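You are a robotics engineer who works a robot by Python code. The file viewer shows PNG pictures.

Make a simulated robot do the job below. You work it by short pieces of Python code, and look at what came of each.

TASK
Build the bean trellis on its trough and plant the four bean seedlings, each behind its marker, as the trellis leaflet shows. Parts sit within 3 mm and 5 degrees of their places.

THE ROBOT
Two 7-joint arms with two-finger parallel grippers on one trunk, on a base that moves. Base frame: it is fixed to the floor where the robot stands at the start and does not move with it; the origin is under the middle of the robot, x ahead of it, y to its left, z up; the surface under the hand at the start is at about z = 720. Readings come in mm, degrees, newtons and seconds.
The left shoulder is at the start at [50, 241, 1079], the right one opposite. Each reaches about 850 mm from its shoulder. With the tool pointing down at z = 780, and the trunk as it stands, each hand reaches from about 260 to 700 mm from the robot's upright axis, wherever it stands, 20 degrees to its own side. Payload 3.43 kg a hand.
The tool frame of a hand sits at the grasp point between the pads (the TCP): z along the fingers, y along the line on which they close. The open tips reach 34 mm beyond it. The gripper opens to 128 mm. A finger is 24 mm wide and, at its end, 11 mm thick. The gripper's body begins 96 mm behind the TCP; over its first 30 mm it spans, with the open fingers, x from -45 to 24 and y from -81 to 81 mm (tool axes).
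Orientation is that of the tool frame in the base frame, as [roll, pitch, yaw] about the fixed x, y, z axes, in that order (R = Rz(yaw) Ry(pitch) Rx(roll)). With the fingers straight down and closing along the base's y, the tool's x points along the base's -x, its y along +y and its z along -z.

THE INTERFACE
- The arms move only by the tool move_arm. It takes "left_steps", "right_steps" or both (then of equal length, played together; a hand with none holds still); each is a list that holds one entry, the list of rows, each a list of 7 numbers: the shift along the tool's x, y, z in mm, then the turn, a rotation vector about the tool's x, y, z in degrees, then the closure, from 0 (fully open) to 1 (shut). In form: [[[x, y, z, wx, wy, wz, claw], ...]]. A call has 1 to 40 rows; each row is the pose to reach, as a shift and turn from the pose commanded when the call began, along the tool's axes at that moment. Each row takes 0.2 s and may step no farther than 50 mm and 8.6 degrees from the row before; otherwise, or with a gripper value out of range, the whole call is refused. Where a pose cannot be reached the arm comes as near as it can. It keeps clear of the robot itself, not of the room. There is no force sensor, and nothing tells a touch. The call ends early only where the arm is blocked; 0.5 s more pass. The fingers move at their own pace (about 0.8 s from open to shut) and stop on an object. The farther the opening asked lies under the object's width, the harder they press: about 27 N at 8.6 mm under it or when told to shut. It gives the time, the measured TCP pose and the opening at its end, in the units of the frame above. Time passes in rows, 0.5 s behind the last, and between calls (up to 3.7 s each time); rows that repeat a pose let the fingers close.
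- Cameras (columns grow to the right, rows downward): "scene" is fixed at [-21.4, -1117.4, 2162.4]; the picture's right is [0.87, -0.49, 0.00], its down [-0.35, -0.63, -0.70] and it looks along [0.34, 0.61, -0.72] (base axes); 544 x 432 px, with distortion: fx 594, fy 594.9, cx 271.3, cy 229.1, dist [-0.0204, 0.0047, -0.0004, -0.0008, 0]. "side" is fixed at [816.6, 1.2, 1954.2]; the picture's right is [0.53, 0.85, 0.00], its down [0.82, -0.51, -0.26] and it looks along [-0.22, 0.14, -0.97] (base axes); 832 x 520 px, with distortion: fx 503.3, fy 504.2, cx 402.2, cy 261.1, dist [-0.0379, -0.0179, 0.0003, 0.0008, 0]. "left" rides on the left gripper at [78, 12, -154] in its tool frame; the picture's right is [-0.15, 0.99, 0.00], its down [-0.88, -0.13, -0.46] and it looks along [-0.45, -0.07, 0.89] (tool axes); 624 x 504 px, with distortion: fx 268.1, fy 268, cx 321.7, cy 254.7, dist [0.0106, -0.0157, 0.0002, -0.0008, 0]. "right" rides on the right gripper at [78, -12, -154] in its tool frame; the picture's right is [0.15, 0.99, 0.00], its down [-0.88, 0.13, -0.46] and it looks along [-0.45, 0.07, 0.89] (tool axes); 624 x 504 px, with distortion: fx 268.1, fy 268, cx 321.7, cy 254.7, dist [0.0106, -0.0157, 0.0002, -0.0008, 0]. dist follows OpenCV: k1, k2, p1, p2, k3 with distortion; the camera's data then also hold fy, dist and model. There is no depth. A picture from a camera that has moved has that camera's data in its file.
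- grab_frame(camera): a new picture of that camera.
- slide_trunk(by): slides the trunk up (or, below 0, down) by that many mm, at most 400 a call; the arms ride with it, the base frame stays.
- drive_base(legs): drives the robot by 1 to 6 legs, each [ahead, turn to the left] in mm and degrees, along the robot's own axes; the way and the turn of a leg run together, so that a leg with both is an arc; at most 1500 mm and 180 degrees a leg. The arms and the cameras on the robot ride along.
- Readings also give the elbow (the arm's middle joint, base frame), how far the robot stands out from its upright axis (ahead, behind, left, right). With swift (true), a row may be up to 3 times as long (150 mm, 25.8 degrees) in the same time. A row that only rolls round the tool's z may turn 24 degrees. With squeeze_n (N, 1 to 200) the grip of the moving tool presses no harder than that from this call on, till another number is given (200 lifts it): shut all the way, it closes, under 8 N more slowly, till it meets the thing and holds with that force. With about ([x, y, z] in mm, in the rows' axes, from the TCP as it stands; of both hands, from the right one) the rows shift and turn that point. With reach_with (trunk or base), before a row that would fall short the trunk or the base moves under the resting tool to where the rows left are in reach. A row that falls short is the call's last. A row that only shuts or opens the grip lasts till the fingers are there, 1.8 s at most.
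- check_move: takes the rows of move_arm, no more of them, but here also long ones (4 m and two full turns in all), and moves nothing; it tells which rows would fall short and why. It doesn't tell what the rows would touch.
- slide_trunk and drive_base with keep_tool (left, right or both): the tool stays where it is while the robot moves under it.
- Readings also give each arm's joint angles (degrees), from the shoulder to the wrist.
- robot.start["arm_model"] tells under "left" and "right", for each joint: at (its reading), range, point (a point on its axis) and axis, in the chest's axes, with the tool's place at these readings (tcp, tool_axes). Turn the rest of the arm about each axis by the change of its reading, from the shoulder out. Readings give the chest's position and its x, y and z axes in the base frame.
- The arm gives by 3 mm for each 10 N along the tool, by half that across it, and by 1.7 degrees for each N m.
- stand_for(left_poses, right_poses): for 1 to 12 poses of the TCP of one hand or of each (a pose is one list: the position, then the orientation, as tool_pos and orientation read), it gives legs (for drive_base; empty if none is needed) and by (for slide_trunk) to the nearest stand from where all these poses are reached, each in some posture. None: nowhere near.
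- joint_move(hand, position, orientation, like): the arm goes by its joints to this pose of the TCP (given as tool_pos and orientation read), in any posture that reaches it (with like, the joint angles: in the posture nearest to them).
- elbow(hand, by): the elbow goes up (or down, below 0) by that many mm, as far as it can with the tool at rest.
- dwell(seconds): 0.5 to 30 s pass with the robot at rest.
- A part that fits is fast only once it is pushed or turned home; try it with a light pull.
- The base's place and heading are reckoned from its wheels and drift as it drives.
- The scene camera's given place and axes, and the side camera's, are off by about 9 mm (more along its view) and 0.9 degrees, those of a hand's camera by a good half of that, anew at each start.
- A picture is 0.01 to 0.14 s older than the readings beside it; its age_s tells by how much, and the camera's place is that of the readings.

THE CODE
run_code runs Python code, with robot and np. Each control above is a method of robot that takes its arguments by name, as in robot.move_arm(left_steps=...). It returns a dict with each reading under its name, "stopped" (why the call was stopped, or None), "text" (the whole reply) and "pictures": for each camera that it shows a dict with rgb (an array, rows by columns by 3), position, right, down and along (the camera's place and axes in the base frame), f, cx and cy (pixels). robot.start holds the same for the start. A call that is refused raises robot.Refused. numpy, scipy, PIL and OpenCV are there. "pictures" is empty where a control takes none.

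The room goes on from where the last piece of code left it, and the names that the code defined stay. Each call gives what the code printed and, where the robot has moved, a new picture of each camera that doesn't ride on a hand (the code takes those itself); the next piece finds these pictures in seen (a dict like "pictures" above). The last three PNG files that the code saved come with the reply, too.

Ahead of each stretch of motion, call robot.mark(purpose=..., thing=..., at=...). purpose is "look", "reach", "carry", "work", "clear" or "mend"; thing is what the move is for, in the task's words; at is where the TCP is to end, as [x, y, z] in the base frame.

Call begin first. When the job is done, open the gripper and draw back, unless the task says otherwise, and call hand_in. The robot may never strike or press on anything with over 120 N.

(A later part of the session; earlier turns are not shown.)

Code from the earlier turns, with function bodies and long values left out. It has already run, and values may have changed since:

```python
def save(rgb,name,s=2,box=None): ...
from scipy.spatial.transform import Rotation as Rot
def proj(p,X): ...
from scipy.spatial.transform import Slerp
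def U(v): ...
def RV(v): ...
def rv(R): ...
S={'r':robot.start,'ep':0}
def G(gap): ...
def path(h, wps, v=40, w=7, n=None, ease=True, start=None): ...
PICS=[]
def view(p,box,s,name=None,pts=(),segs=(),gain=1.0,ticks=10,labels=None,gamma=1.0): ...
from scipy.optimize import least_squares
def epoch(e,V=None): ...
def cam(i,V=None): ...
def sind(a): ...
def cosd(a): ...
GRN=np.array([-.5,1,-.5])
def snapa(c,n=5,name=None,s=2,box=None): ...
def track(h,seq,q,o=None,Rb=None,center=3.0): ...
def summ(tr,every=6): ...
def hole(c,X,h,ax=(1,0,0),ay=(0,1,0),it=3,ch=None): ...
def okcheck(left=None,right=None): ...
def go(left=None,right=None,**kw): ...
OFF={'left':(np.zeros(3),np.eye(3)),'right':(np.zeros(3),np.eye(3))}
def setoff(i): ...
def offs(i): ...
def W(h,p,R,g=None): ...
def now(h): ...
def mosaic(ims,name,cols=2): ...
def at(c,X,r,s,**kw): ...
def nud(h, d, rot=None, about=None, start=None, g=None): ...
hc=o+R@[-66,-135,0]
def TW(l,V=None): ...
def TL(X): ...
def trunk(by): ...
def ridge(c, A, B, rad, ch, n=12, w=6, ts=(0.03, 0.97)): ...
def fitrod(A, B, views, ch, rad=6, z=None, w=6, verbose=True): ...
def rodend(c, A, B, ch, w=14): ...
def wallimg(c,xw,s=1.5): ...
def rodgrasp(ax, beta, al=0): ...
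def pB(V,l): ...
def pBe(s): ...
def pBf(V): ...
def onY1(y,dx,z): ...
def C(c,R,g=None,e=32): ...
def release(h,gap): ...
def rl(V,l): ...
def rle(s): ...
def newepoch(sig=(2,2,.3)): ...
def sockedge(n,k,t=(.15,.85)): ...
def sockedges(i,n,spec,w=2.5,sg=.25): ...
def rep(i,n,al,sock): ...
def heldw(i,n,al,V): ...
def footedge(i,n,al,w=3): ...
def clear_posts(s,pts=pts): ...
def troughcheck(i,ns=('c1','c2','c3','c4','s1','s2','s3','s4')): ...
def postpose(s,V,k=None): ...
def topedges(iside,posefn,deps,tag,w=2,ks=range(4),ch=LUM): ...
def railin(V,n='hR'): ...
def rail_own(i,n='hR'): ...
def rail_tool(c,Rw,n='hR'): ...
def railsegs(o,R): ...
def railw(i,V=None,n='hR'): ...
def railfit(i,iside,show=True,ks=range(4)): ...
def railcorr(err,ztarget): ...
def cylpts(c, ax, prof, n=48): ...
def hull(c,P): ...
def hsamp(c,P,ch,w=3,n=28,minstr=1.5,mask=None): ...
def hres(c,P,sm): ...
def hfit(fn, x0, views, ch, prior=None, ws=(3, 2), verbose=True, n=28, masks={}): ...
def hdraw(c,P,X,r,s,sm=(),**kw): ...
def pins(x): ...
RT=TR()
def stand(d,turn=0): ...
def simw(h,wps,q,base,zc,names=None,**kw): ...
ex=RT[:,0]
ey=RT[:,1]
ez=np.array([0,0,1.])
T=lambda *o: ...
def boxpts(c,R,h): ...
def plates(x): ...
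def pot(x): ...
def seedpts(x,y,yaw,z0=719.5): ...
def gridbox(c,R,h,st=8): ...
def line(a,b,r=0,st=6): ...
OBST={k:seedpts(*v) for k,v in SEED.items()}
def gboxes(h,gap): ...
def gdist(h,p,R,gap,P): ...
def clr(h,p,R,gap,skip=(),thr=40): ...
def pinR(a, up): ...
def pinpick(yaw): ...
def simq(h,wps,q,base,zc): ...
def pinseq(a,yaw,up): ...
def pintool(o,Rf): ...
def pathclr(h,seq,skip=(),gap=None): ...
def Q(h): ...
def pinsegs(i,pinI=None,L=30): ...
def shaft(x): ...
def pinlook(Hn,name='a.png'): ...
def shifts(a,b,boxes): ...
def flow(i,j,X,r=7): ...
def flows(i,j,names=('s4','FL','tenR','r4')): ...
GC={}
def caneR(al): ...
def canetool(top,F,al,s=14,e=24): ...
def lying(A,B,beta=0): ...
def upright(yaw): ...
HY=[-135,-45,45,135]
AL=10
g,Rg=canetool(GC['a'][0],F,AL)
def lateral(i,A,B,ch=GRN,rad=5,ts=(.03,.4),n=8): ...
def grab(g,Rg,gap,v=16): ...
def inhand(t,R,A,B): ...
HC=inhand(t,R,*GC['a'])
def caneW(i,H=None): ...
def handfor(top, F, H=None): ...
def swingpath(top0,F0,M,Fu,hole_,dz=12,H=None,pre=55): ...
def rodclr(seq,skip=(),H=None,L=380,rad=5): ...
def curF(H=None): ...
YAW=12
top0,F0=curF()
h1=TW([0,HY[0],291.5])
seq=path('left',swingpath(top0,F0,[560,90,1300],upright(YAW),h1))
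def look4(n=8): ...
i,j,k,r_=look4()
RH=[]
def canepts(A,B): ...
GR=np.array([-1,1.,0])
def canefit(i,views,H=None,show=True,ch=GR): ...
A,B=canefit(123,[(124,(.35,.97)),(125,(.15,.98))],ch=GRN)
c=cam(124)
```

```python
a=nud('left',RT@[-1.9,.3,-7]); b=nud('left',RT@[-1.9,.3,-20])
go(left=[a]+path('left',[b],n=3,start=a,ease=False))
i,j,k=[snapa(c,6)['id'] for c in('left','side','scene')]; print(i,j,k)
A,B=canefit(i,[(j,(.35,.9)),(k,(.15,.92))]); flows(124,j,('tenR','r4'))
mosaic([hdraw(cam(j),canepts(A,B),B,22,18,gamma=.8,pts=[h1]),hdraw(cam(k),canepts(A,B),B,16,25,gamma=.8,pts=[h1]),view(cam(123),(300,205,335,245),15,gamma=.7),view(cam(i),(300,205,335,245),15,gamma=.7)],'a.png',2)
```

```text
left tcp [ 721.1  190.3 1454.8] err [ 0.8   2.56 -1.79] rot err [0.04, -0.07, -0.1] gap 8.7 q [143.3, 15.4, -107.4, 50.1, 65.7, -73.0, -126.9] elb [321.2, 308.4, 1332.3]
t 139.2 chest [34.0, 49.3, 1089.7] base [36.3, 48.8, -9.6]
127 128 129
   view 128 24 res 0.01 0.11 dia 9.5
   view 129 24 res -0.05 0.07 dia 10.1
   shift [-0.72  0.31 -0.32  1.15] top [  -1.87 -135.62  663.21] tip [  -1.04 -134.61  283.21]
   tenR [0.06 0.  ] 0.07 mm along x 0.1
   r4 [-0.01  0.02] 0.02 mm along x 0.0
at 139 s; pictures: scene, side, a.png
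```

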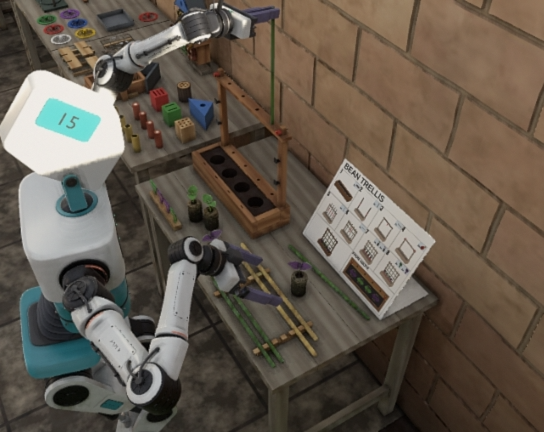

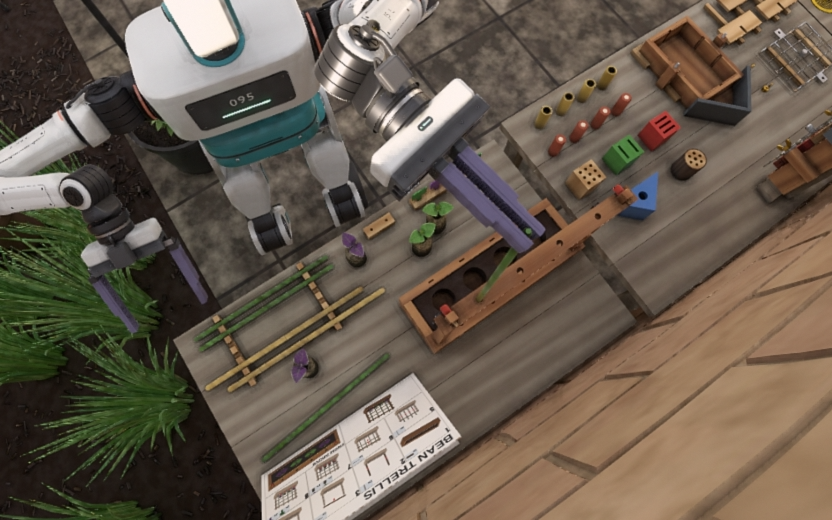

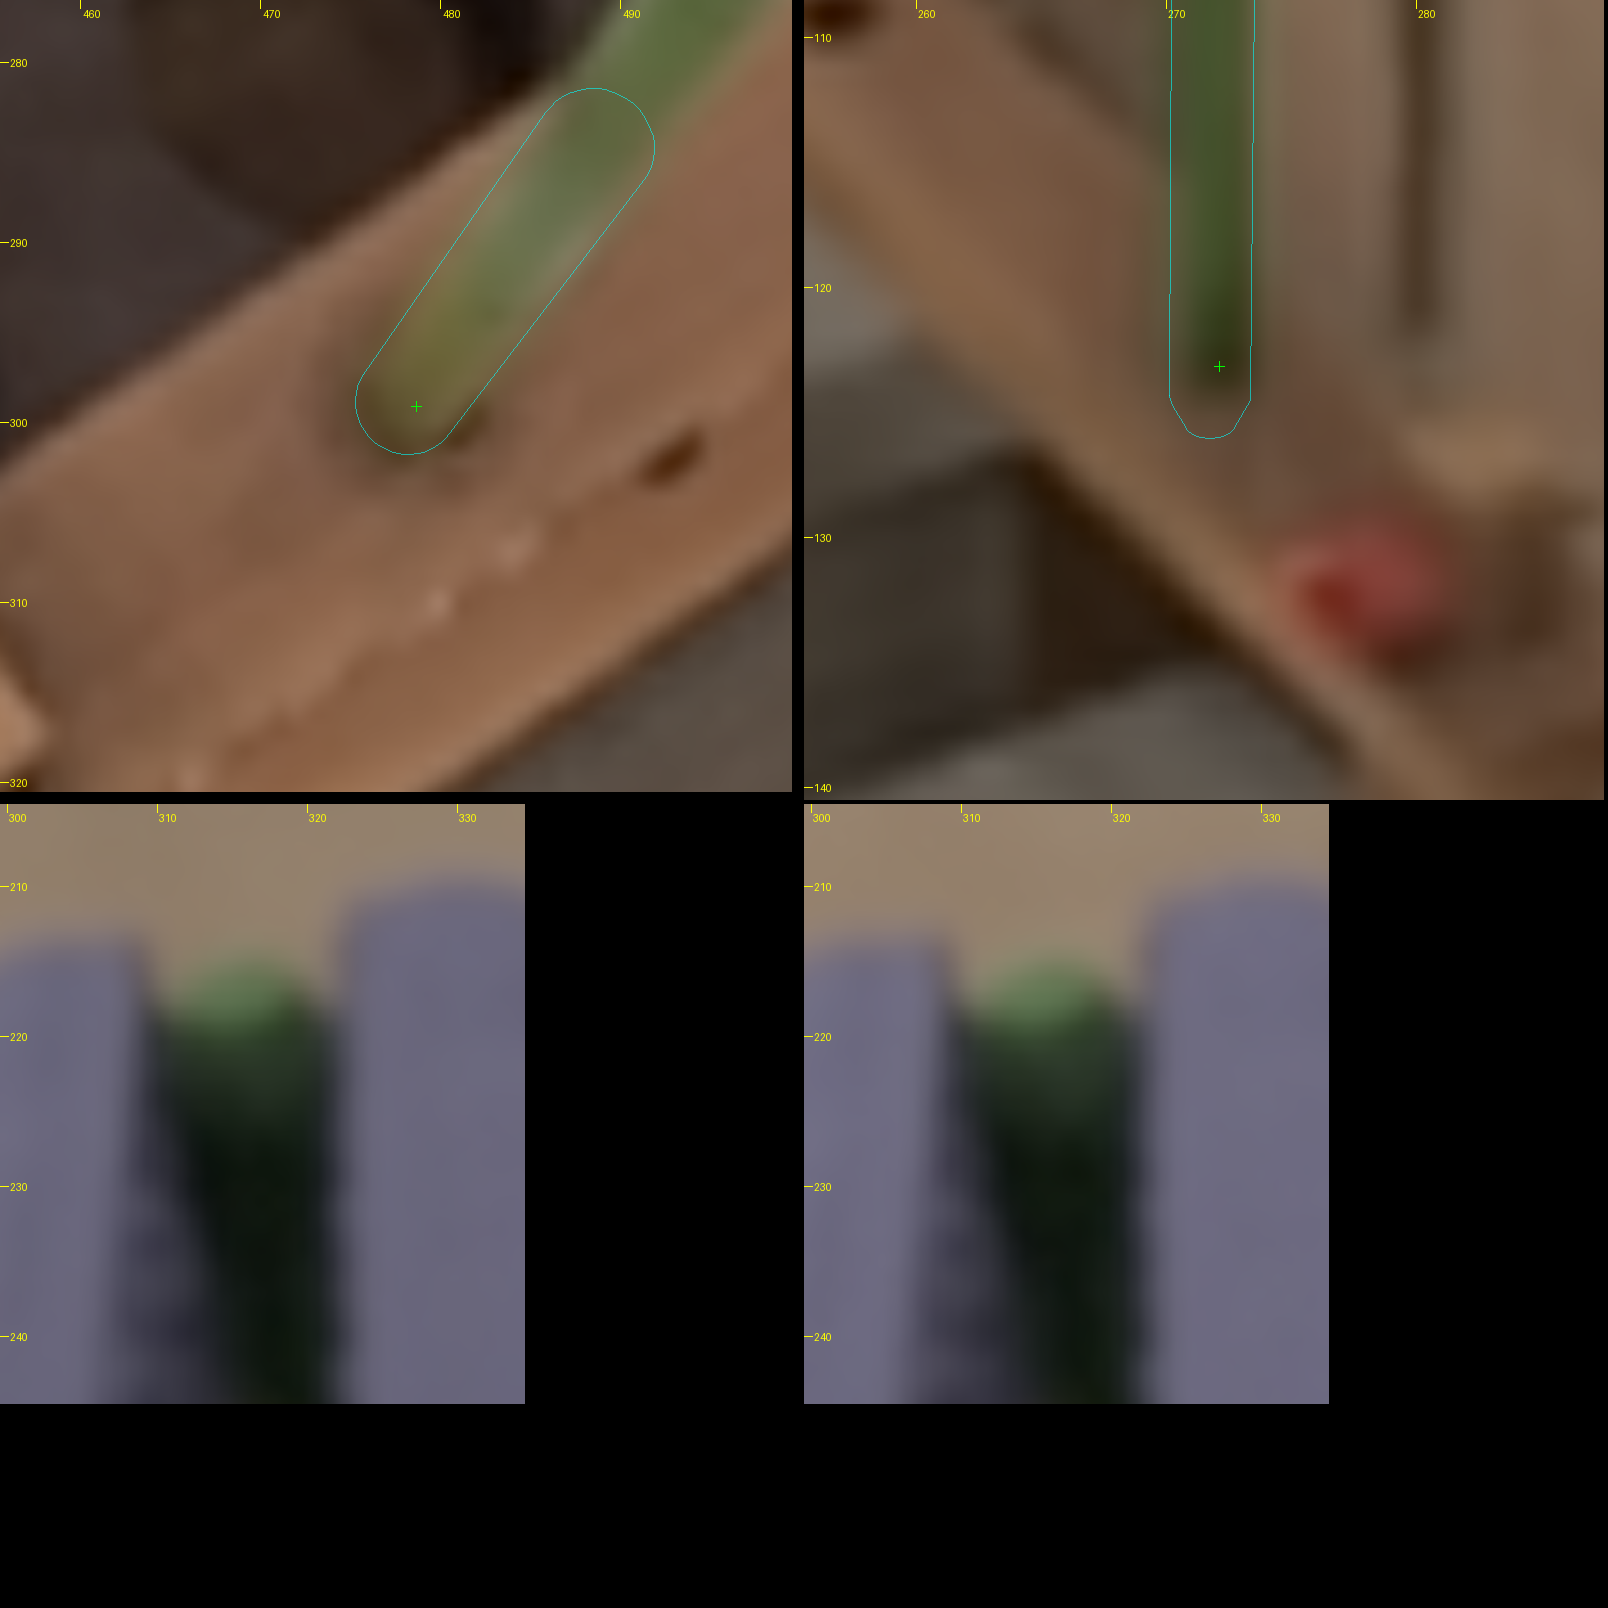

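```python
seq=path('left',[nud('left',RT@[0.9,.1,-275])],v=28); print(len(seq)); summ(track('left',seq,Q('left')),4)
go(left=seq)
i,j,k,r_=look4(); print(i,j,k,r_)
A,B=canefit(i,[(j,(.08,.17)),(k,(.3,.98)),(r_,(.5,.98))]); flows(124,j,('BR','r4'))
c1=TW([0,HY[0],0])
mosaic([hdraw(cam(j),canepts(A,B),B,22,18,gamma=.8,pts=[c1]),hdraw(cam(k),canepts(A,B),B,16,25,gamma=.8,pts=[c1]),hdraw(cam(r_),canepts(A,B),B,22,18,gamma=.8,pts=[c1])],'a.png',2)
```

```text
11
  max err 0.2 min margin 28 min elbow z 1207
      [ 142.   17. -106.   55.   63.  -74. -124.] [ 323.  320. 1325.] 0.0
      [ 134.   29. -103.   82.   49.  -81. -107.] [ 350.  376. 1280.] 0.0
      [ 120.   36. -100.   97.   36.  -86.  -96.] [ 377.  403. 1220.] 0.0
      [ 118.   37. -102.  100.   33.  -86.  -92.] [ 382.  407. 1207.] 0.2
left tcp [ 722.3  191.6 1179.6] err [ 1.11  3.72 -1.99] rot err [0.19, 0.18, -0.02] gap 8.7 q [131.1, 33.3, -119.9, 100.6, 41.1, -78.4, -82.7] elb [358.7, 394.3, 1260.5]
t 141.8 chest [34.0, 49.3, 1089.8] base [36.3, 48.8, -9.6]
130 131 132 133
   view 131 1 res -0.02 0.00 dia 10.2
   view 132 22 res -0.00 0.08 dia 10.9
   view 133 17 res -0.01 0.10 dia 9.5
   shift [-0.96  0.05 -1.1   0.2 ] top [  -1.44 -135.03  387.57] tip [  -2.4  -133.5     7.58]
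   BR [-0.    0.01] 0.04 mm along x 0.0
   r4 [-0.1  -0.02] 0.04 mm along x -0.1
at 142 s; pictures: scene, side, a.png
```

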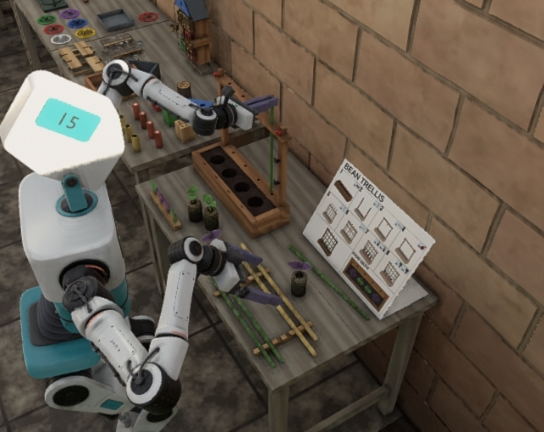

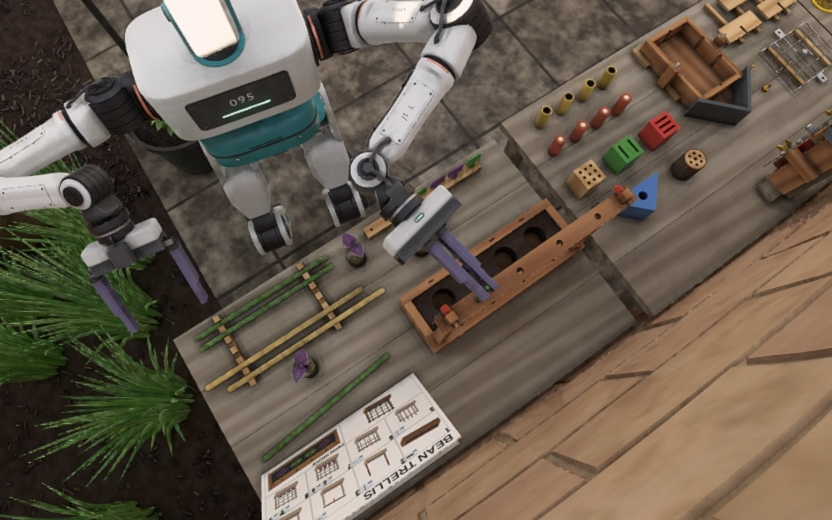

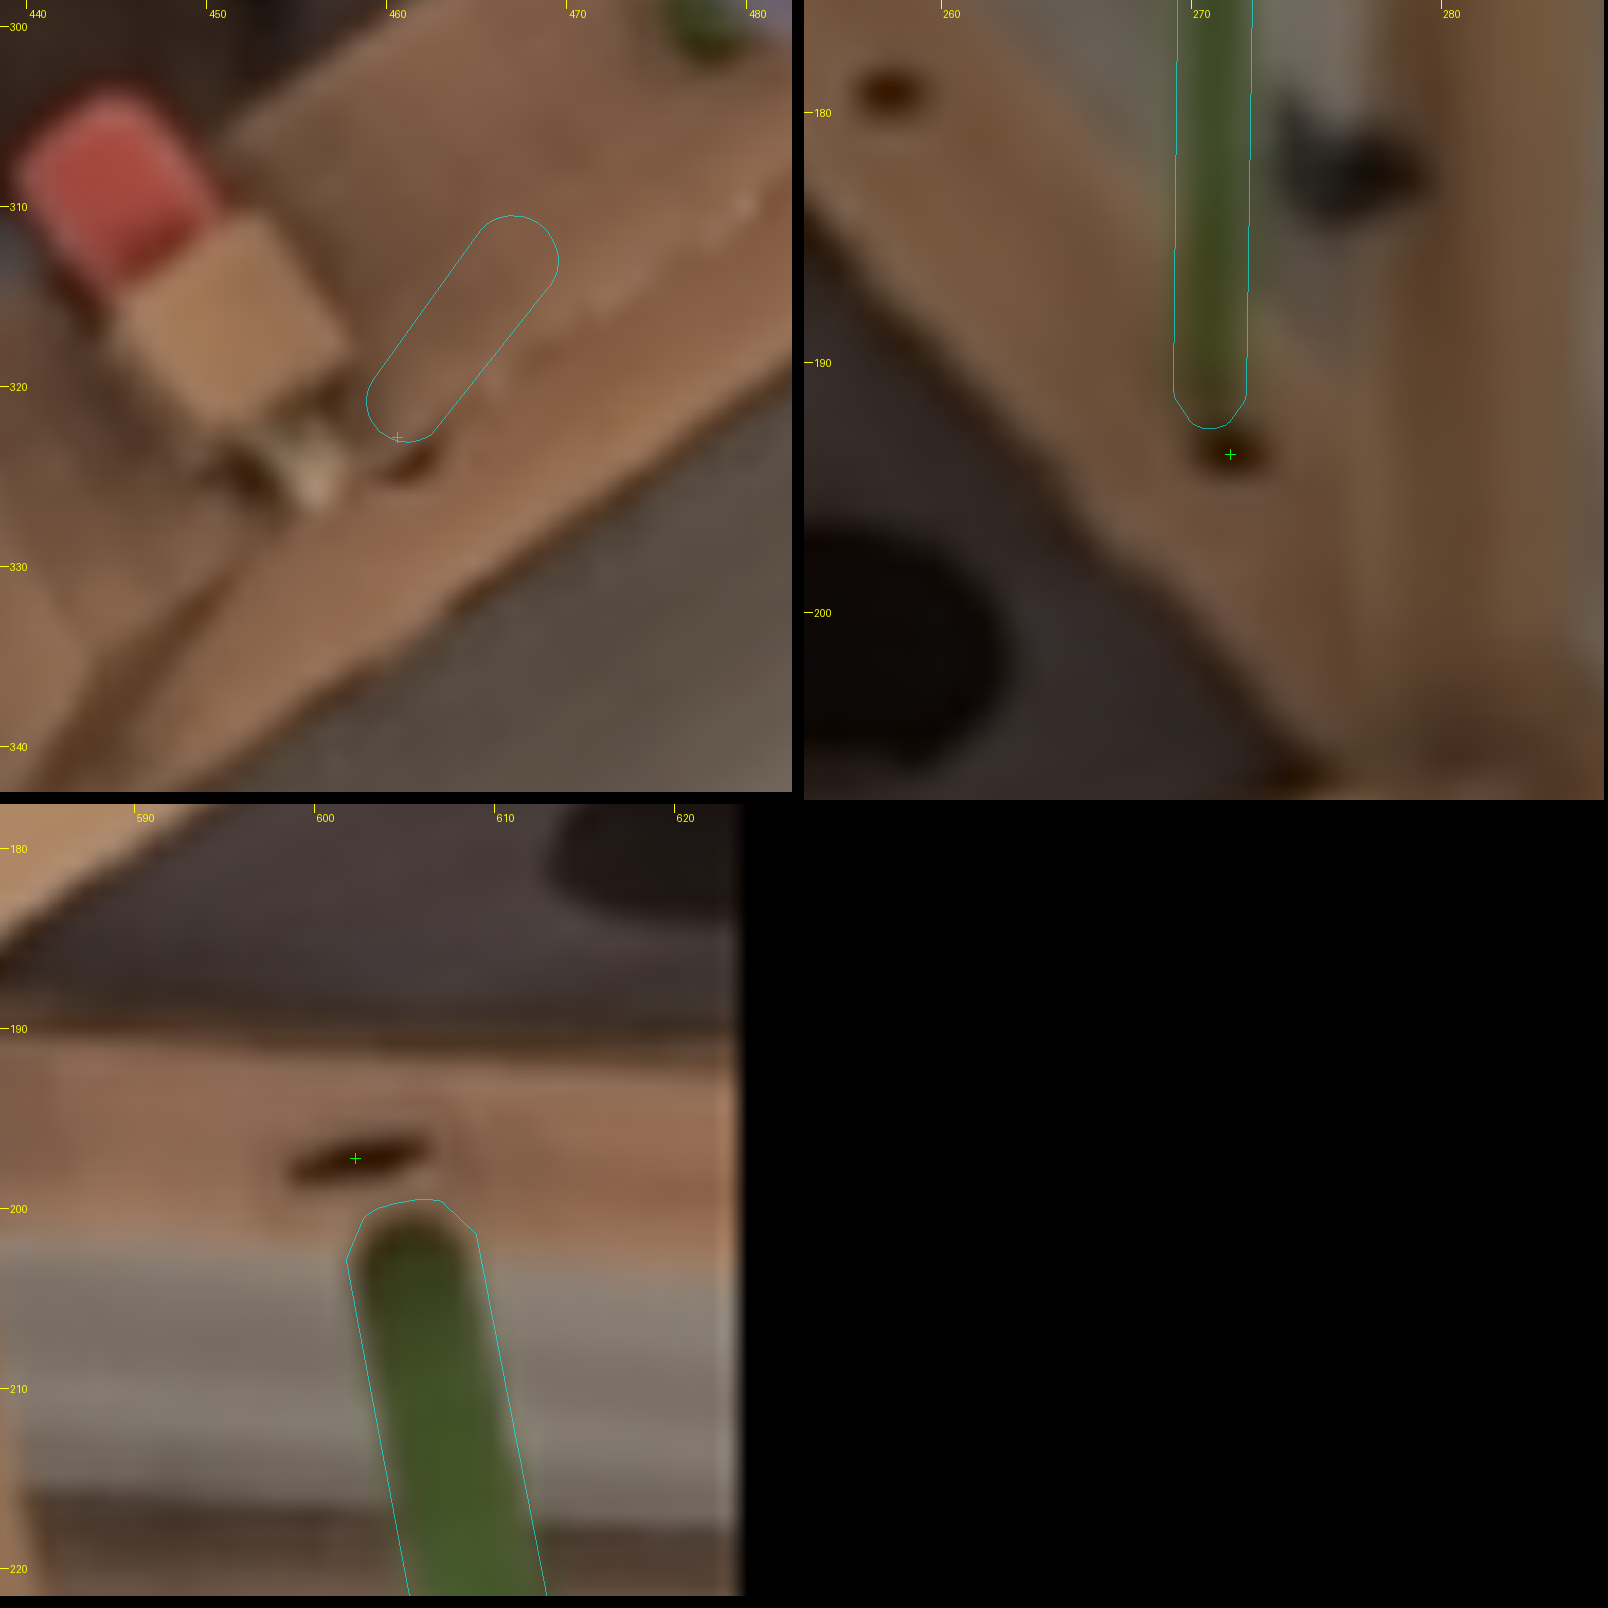

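```python
def canecorr(A,B,y,dz,H=None,topoff=(-.5,.3),tipoff=(0,0),start=None):
    a,d=H or HC; la,lb=TL(A),TL(B); dt=np.array([topoff[0]-la[0],y+topoff[1]-la[1],dz]); db=np.array([tipoff[0]-lb[0],y+tipoff[1]-lb[1],dz])-dt
    w=np.degrees([db[1]/380,-db[0]/380,0]); print('   corr',dt,w); return nud('left',RT@dt,rot=RT@w,about=a,start=start)
go(left=path('left',[canecorr(A,B,HY[0],-5)],n=2))
i,j,k,r_=look4(); print(i,j,k,r_)
A,B=canefit(i,[(k,(.3,.97)),(r_,(.5,.97))])
mosaic([hdraw(cam(k),canepts(A,B),B,12,25,gamma=.8,pts=[c1]),hdraw(cam(r_),canepts(A,B),B,16,18,gamma=.8,pts=[c1])],'a.png',2)
```

```text
corr [ 0.94  0.33 -5.  ] [-0.28 -0.22  0.  ]
left tcp [ 722.4  191.8 1176.5] err [ 0.25  3.59 -0.03] rot err [0.17, -0.08, -0.18] gap 8.7 q [130.6, 33.6, -120.1, 101.0, 40.0, -78.5, -81.7] elb [356.4, 400.1, 1260.2]
t 142.3 chest [34.0, 49.4, 1089.8] base [36.3, 48.8, -9.6]
134 135 136 137
   view 136 22 res -0.06 0.07 dia 11.5
   view 137 19 res 0.02 0.04 dia 9.4
   shift [-0.14 -0.01 -0.23 -0.38] top [  -0.47 -133.16  383.87] tip [   1.33 -134.06    3.88]
at 142 s; pictures: scene, side, a.png
```

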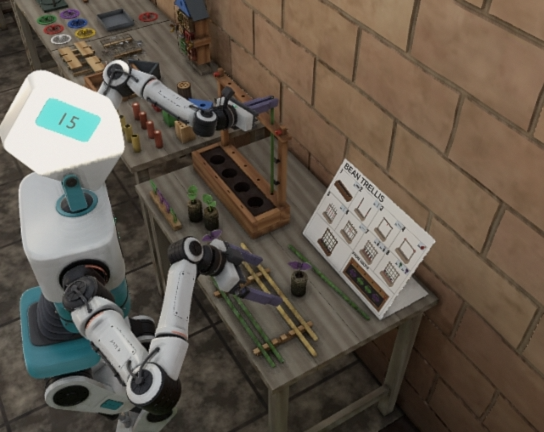

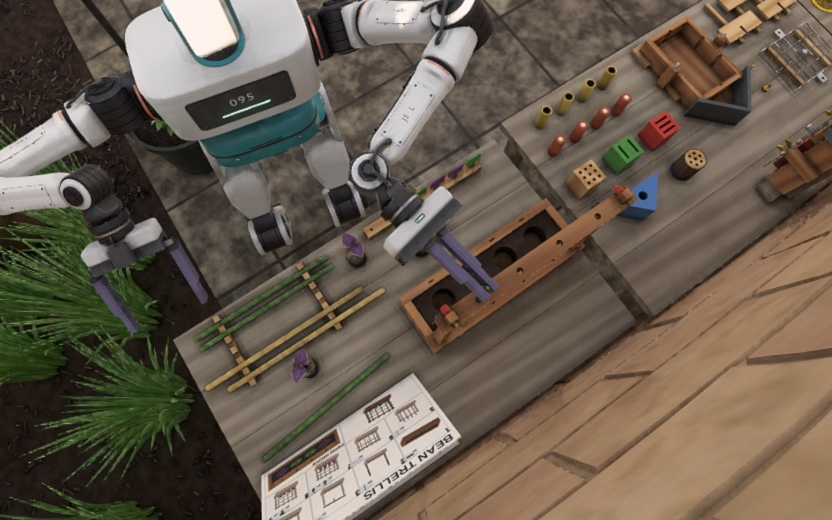

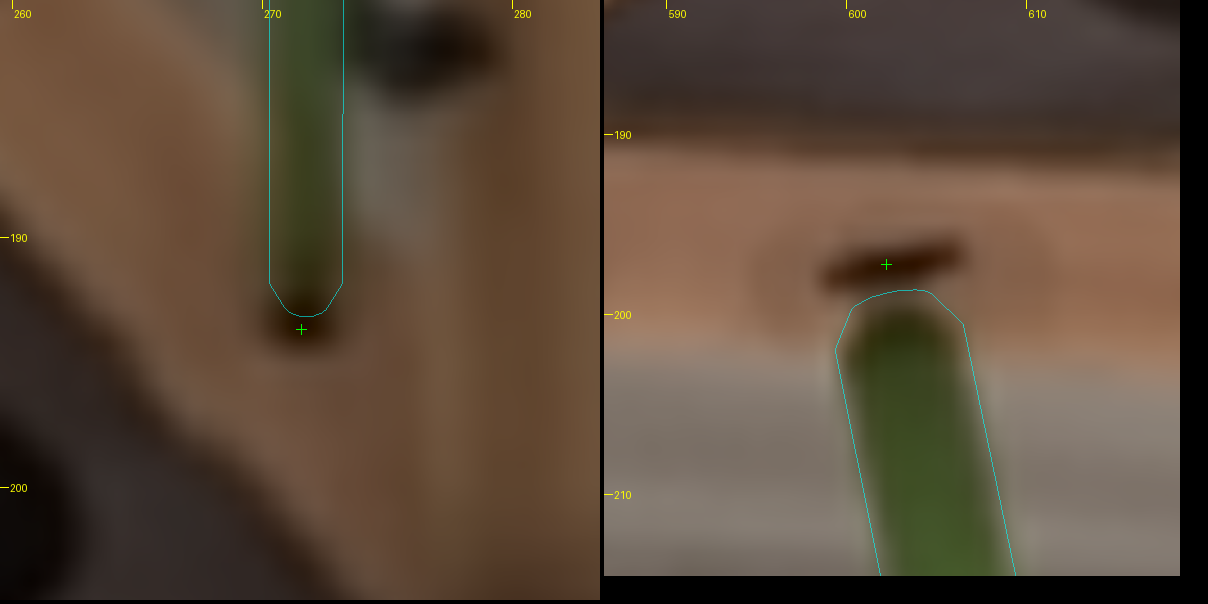

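```python
go(left=path('left',[nud('left',RT@[-.4,-.5,-13])],n=4))
i,j,k,r_=look4(4); print(i,j,k,r_)
A,B=canefit(i,[(k,(.3,.93)),(r_,(.5,.93))])
mosaic([hdraw(cam(k),canepts(A,B),B,12,25,gamma=.8,pts=[c1]),hdraw(cam(r_),canepts(A,B),B,16,18,gamma=.8,pts=[c1]),view(cam(i),(300,205,335,245),15,gamma=.7)],'a.png',3)
```

```text
left tcp [ 723.   190.3 1161.3] err [ 1.23  2.61 -2.23] rot err [0.16, 0.02, -0.18] gap 8.7 q [129.3, 33.6, -120.6, 102.0, 38.6, -79.0, -80.0] elb [359.5, 397.8, 1251.2]
t 143.6 chest [34.0, 49.3, 1089.8] base [36.4, 48.8, -9.6]
138 139 140 141
   view 140 24 res -0.09 0.16 dia 12.0
   view 141 21 res 0.01 0.05 dia 9.4
   shift [-0.66  0.17 -0.79  0.03] top [  -1.12 -134.85  369.23] tip [  -0.06 -135.6   -10.77]
at 144 s; pictures: scene, side, a.png
```

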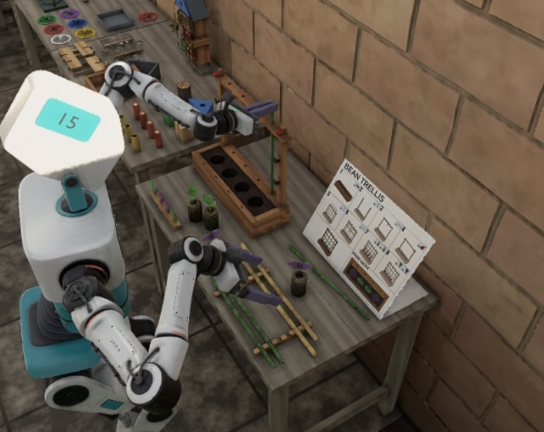

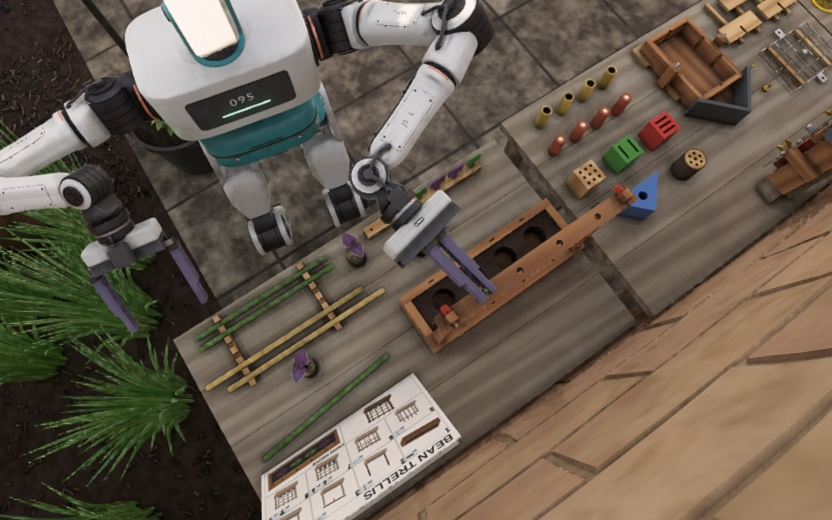

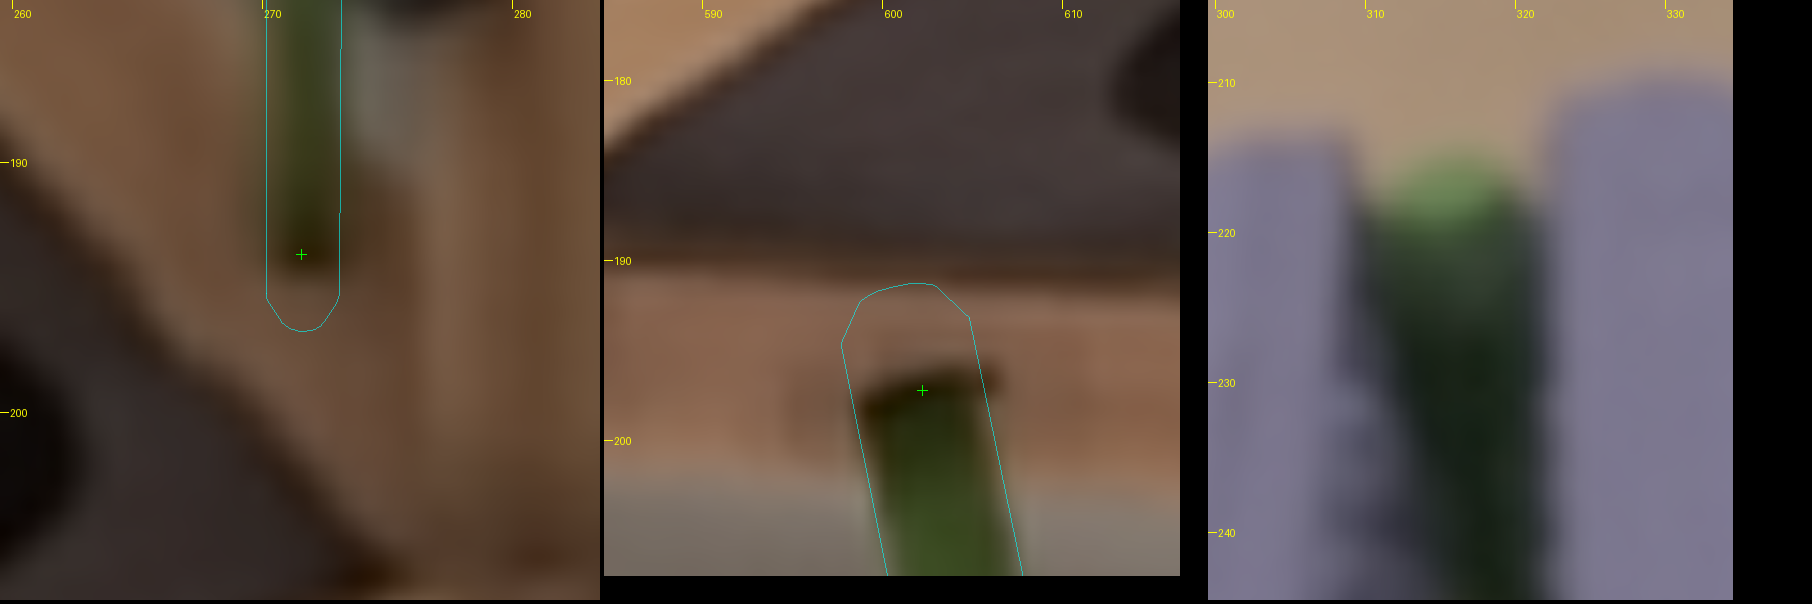

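```python
robot.mark(purpose='work',thing='green cane',at=(now('left')[0]-ez*40).tolist())
def tipz():
    i=snapa('left',3)['id']; A,B=caneW(i); print(i,'top',TL(A),'tip',TL(B),'offset',offs(i)[0]); return i
go(left=path('left',[nud('left',RT@[0.3,.3,-34])],v=12),quiet=True); i=tipz()
if offs(i)[0][2]<0.3:
    go(left=path('left',[nud('left',[0,0,-8.5])],n=3),quiet=True); i=tipz()
view(cam(i),(300,205,335,245),15,gamma=.7,name='a.png')
```

```text
142 top [   0.71 -134.08  336.16] tip [   2.32 -134.7   -43.83] offset [ 1.34  4.02 -1.86]
143 top [   0.15 -134.49  330.27] tip [   2.37 -134.76  -49.72] offset [0.81 3.6  0.71]
at 146 s; pictures: scene, side, a.png
```

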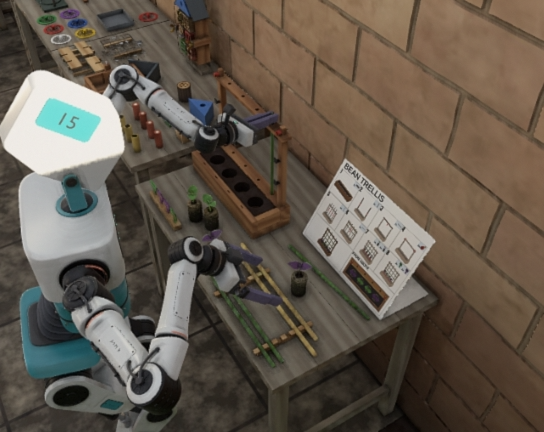

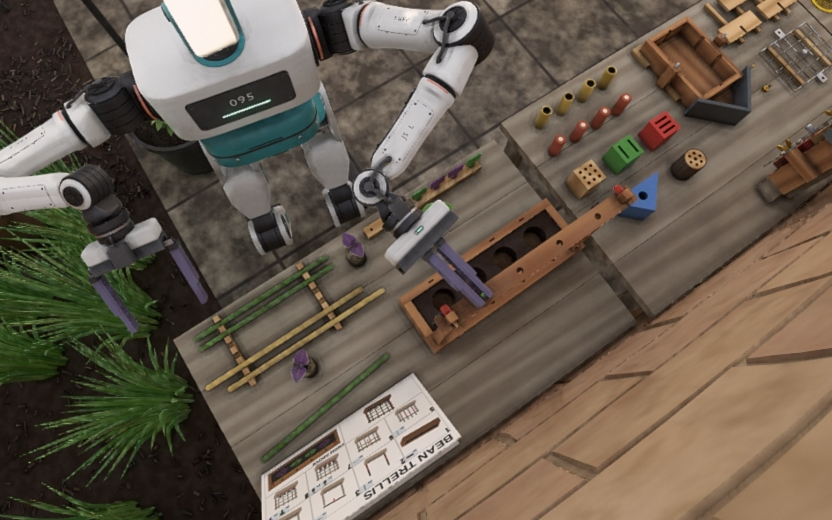

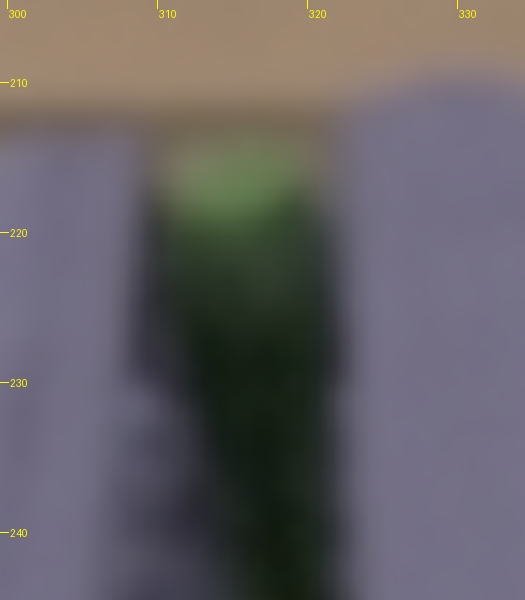

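```python
def letgo_cane():
    robot.mark(purpose='clear',thing='green cane',at=(now('left')[0]-ex*40).tolist())
    go(left=[nud('left',[0,0,2],g=G(26))],quiet=True); print('gap',S['r']['left_finger_gap'])
def to_cane(k,al=AL,beta=0,e=24,above=38,gap=20):
    global g,Rg
    F=lying(*GC[k],beta); g,Rg=canetool(GC[k][0],F,al,e=e); print(g,clr('left',g,Rg,gap))
    R0=now('left')[1]; back=-U(R0[:,2]*[1,1,0])
    s1=[nud('left',back*14+ez*2),nud('left',back*42+ez*4)]
    OFF['left']=(offs(119)[0]*.5+offs(118)[0]*.5,offs(118)[1])
    Rm2=Slerp([0,1],Rot.from_matrix([Rg,R0]))(.12).as_matrix()
    s2=path('left',[W('left',g+[15,5,150],Rm2,G(22)),W('left',g+[0,0,above],Rg,G(gap))],start=s1[-1])
    seq=s1+s2; print(len(seq),pathclr('left',seq)); summ(track('left',seq,Q('left')),0); return seq
letgo_cane(); OBST['c1']=line(TW([0,HY[0],0]),TW([0,HY[0],330]),5)
seq=to_cane('b')
robot.mark(purpose='reach',thing='green cane',at=g.tolist())
go(left=seq)
i=snapa('left',6,'a.png',2)['id']; j=snapa('side',6)['id']; print(i,j); flows(124,j,('BR','s4','tenR','r4'))
print(lateral(i,*GC['b'],ts=(.08,.3)),lateral(j,*GC['b'],ts=(.3,.97)),offs(i)[0],rv(offs(i)[1]))
```

```text
gap 25.8
[450.89   6.39 760.13] {'P1': (9.8, 5), 'gb': (5.0, 0), 'gc': (2.3, 0), 'rack': (33.5, 0)}
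21 {'postR': (26.9, 2), 'rail': (13.1, 0), 'pinR': (22.3, 2), 'c1': (7.3, 2), 'P1': (28.6, 3), 'gb': (23.0, 0), 'gc': (22.2, 0), 'rack': (38.7, 0)}
  max err 0.0 min margin 12 min elbow z 1094
left tcp [452.8   7.2 799.7] err [ 1.31  5.61 -1.26] rot err [0.13, 0.29, 0.11] gap 20.8 q [95.3, 24.0, -107.5, 104.6, 90.7, -63.7, 1.9] elb [428.7, 335.2, 1115.0]
t 151.1 chest [34.6, 50.3, 1093.4] base [36.3, 48.8, -9.6]
144 145
   BR [-0.05  0.02] 0.04 mm along x -0.0
   s4 [-3.2   1.08] 1.39 mm along x -2.8
   tenR [-0.04 -0.07] 0.07 mm along x -0.1
   r4 [-0.12 -0.01] 0.03 mm along x -0.2
[(30, 0.74), (42, 0.9), (54, 0.97), (66, 1.35), (78, 1.05), (90, 1.34), (102, 1.23), (114, 1.5)] [(114, -0.45), (150, -0.4), (187, -0.71), (223, 0.1), (259, -0.7), (296, -0.86), (332, -0.8), (369, -0.37)] [ 1.76  4.86 -1.62] [0.03 0.28 0.06]
at 151 s; pictures: scene, side, a.png
```

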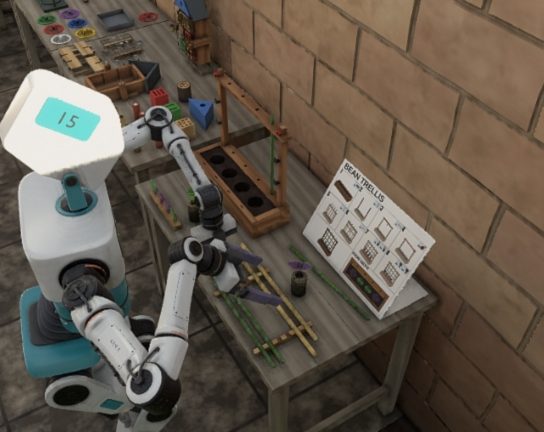

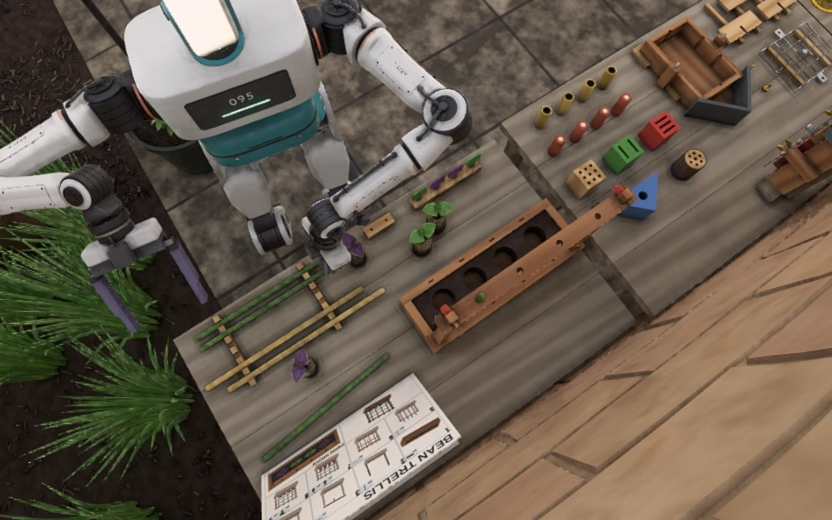

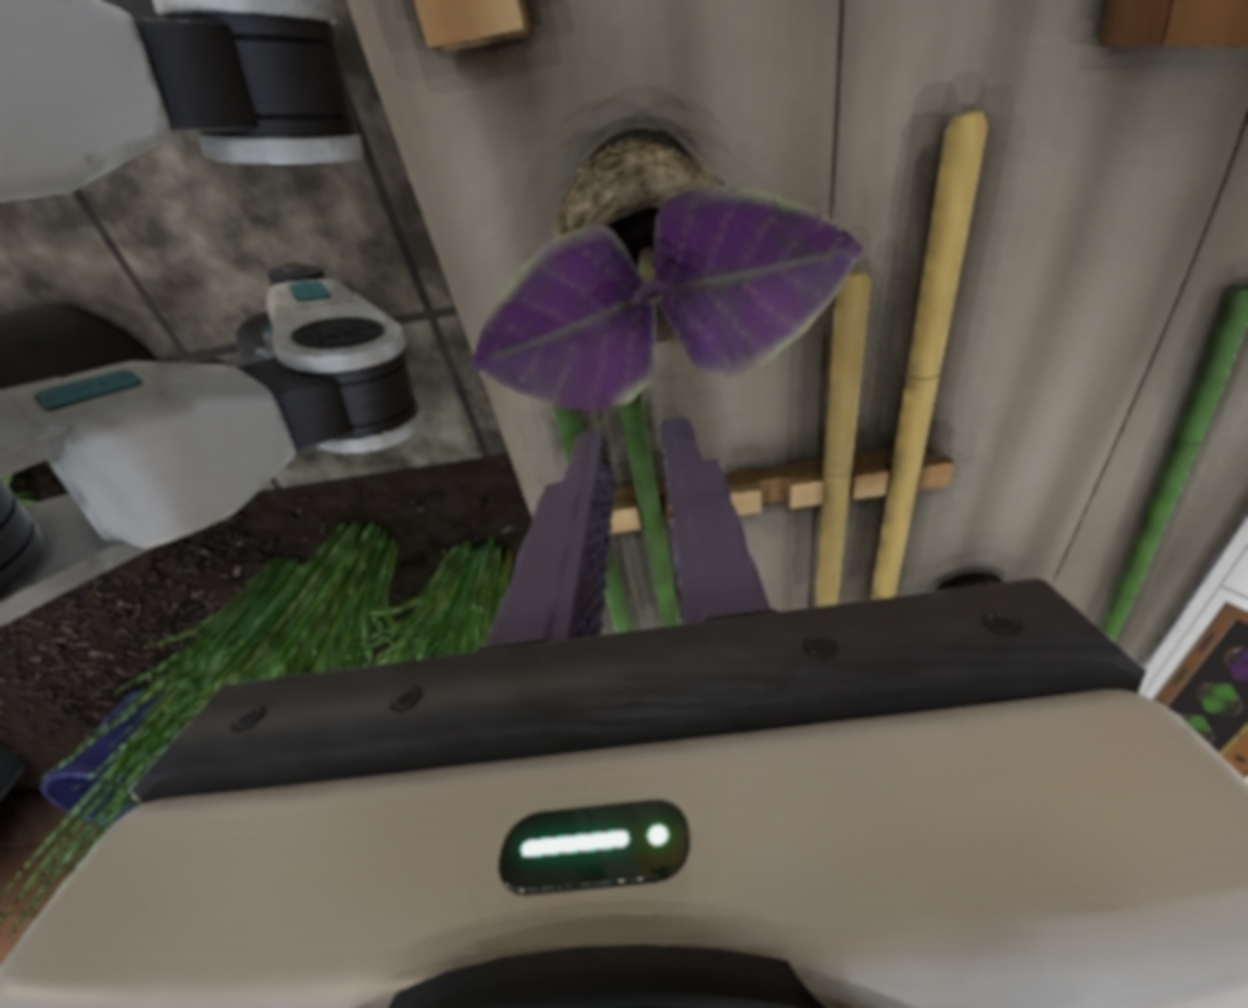

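```python
setoff(144); OFF['left']=(OFF['left'][0]+[-.3,.3,-.2],OFF['left'][1])
i,t,R=grab(g+[0.7,0,0],Rg,17.5); HC=inhand(t,R,*GC['b']); OBST.pop('gb')
def carry_cane(hh,M,dz=10):
    global hh_,hr,hc
    hh_=hh; hr=TW([-.4,HY[hh]+.3,291.5]); hc=TW([0,HY[hh],0])
    s1=path('left',[nud('left',[0,0,20]),nud('left',[0,-3,65])],v=25,ease=False)
    top0,F0=curF(); OFF['left']=(np.array([0.9,3.8,-1.0]),np.eye(3))
    s2=path('left',swingpath(top0+[0,-3,65],F0,M,upright(YAW),hr,dz=dz),start=s1[-1])
    seq=s1+s2; print(len(seq),pathclr('left',seq,gap=10),rodclr(s2)); summ(track('left',seq,Q('left')),0); print(okcheck(seq)); return seq
setoff(i); seq=carry_cane(1,[560,130,1300])
```

```text
left tcp [450.7   6.6 760.7] err [ 0.32  5.62 -1.25] rot err [0.23, 0.29, 0.02] gap 8.6 q [91.2, 22.6, -109.8, 102.9, 86.1, -61.2, 2.5] elb [432.0, 328.1, 1089.9]
t 152.9 chest [34.7, 50.3, 1093.3] base [36.4, 48.8, -9.6]
146 tool error [-1.22  0.08  0.32] [ 0.29 -0.08 -0.15]
top in hand [13.64  0.46 21.97] dir [-0.99  0.    0.17] tilt 9.72 skew 0.15
30 {'P1': (27.1, 3), 'gc': (11.9, 0), 'rack': (32.4, 0)} {'P1': 28.7, 'rack': 25.9, 'rail': 5.0}
  max err 0.2 min margin 12 min elbow z 1097
True
at 153 s; pictures: scene, side
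```

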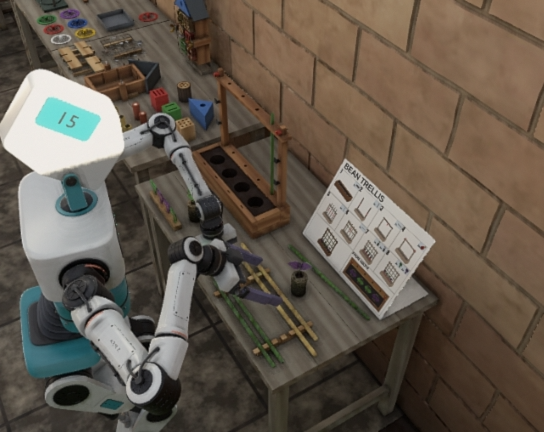

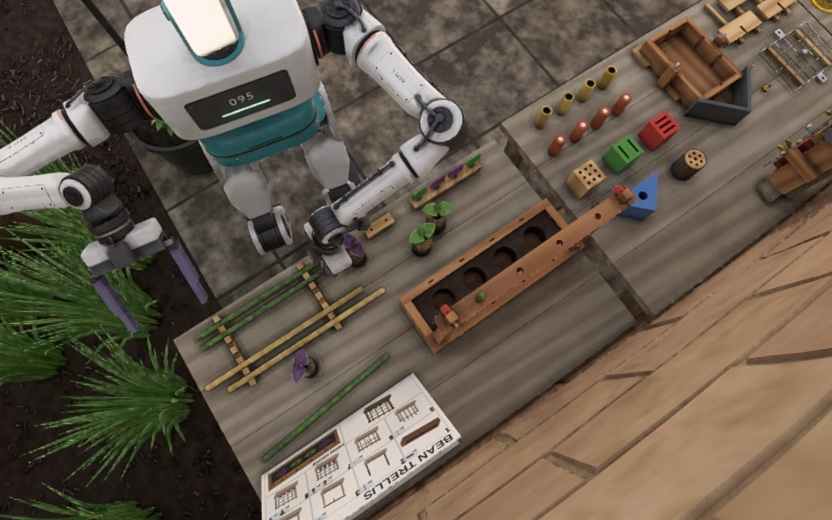

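```python
robot.mark(purpose='carry',thing='green cane',at=handfor(TW([0,HY[hh_],330]),upright(YAW))[0].tolist())
go(left=seq)
def look_top():
    i,j,k=[snapa(c,6)['id'] for c in('left','side','scene')]; print(i,j,k)
    A,B=canefit(i,[(j,(.3,.95)),(k,(.25,.95))]); r=hole(cam(k),hr,12); print('   rail hole in scene',TL(r[0]),r[2])
    mosaic([hdraw(cam(j),canepts(A,B),B,18,18,gamma=.8,pts=[hr]),hdraw(cam(k),canepts(A,B),B,13,25,gamma=.8,pts=[hr])],'a.png',2); return i,j,k,A,B
i,j,k,A,B=look_top()
```

```text
left tcp [ 718.6  279.4 1470.6] err [ 2.5   2.3  -1.91] rot err [0.06, -0.1, 0.0] gap 8.6 q [144.1, 26.5, -102.8, 53.9, 62.9, -71.9, -134.7] elb [315.8, 369.0, 1321.7]
t 159.5 chest [35.1, 49.9, 1089.2] base [36.3, 48.8, -9.6]
147 148 149
   view 148 24 res -0.01 0.19 dia 9.6
   view 149 24 res -0.02 0.17 dia 11.0
   shift [-2.05 -0.01 -1.89 -0.49] top [ -0.82 -45.93 680.87] tip [  0.25 -45.7  300.87]
   rail hole in scene [ -0.06 -43.56 291.5 ] False
at 160 s; pictures: scene, side, a.png
```

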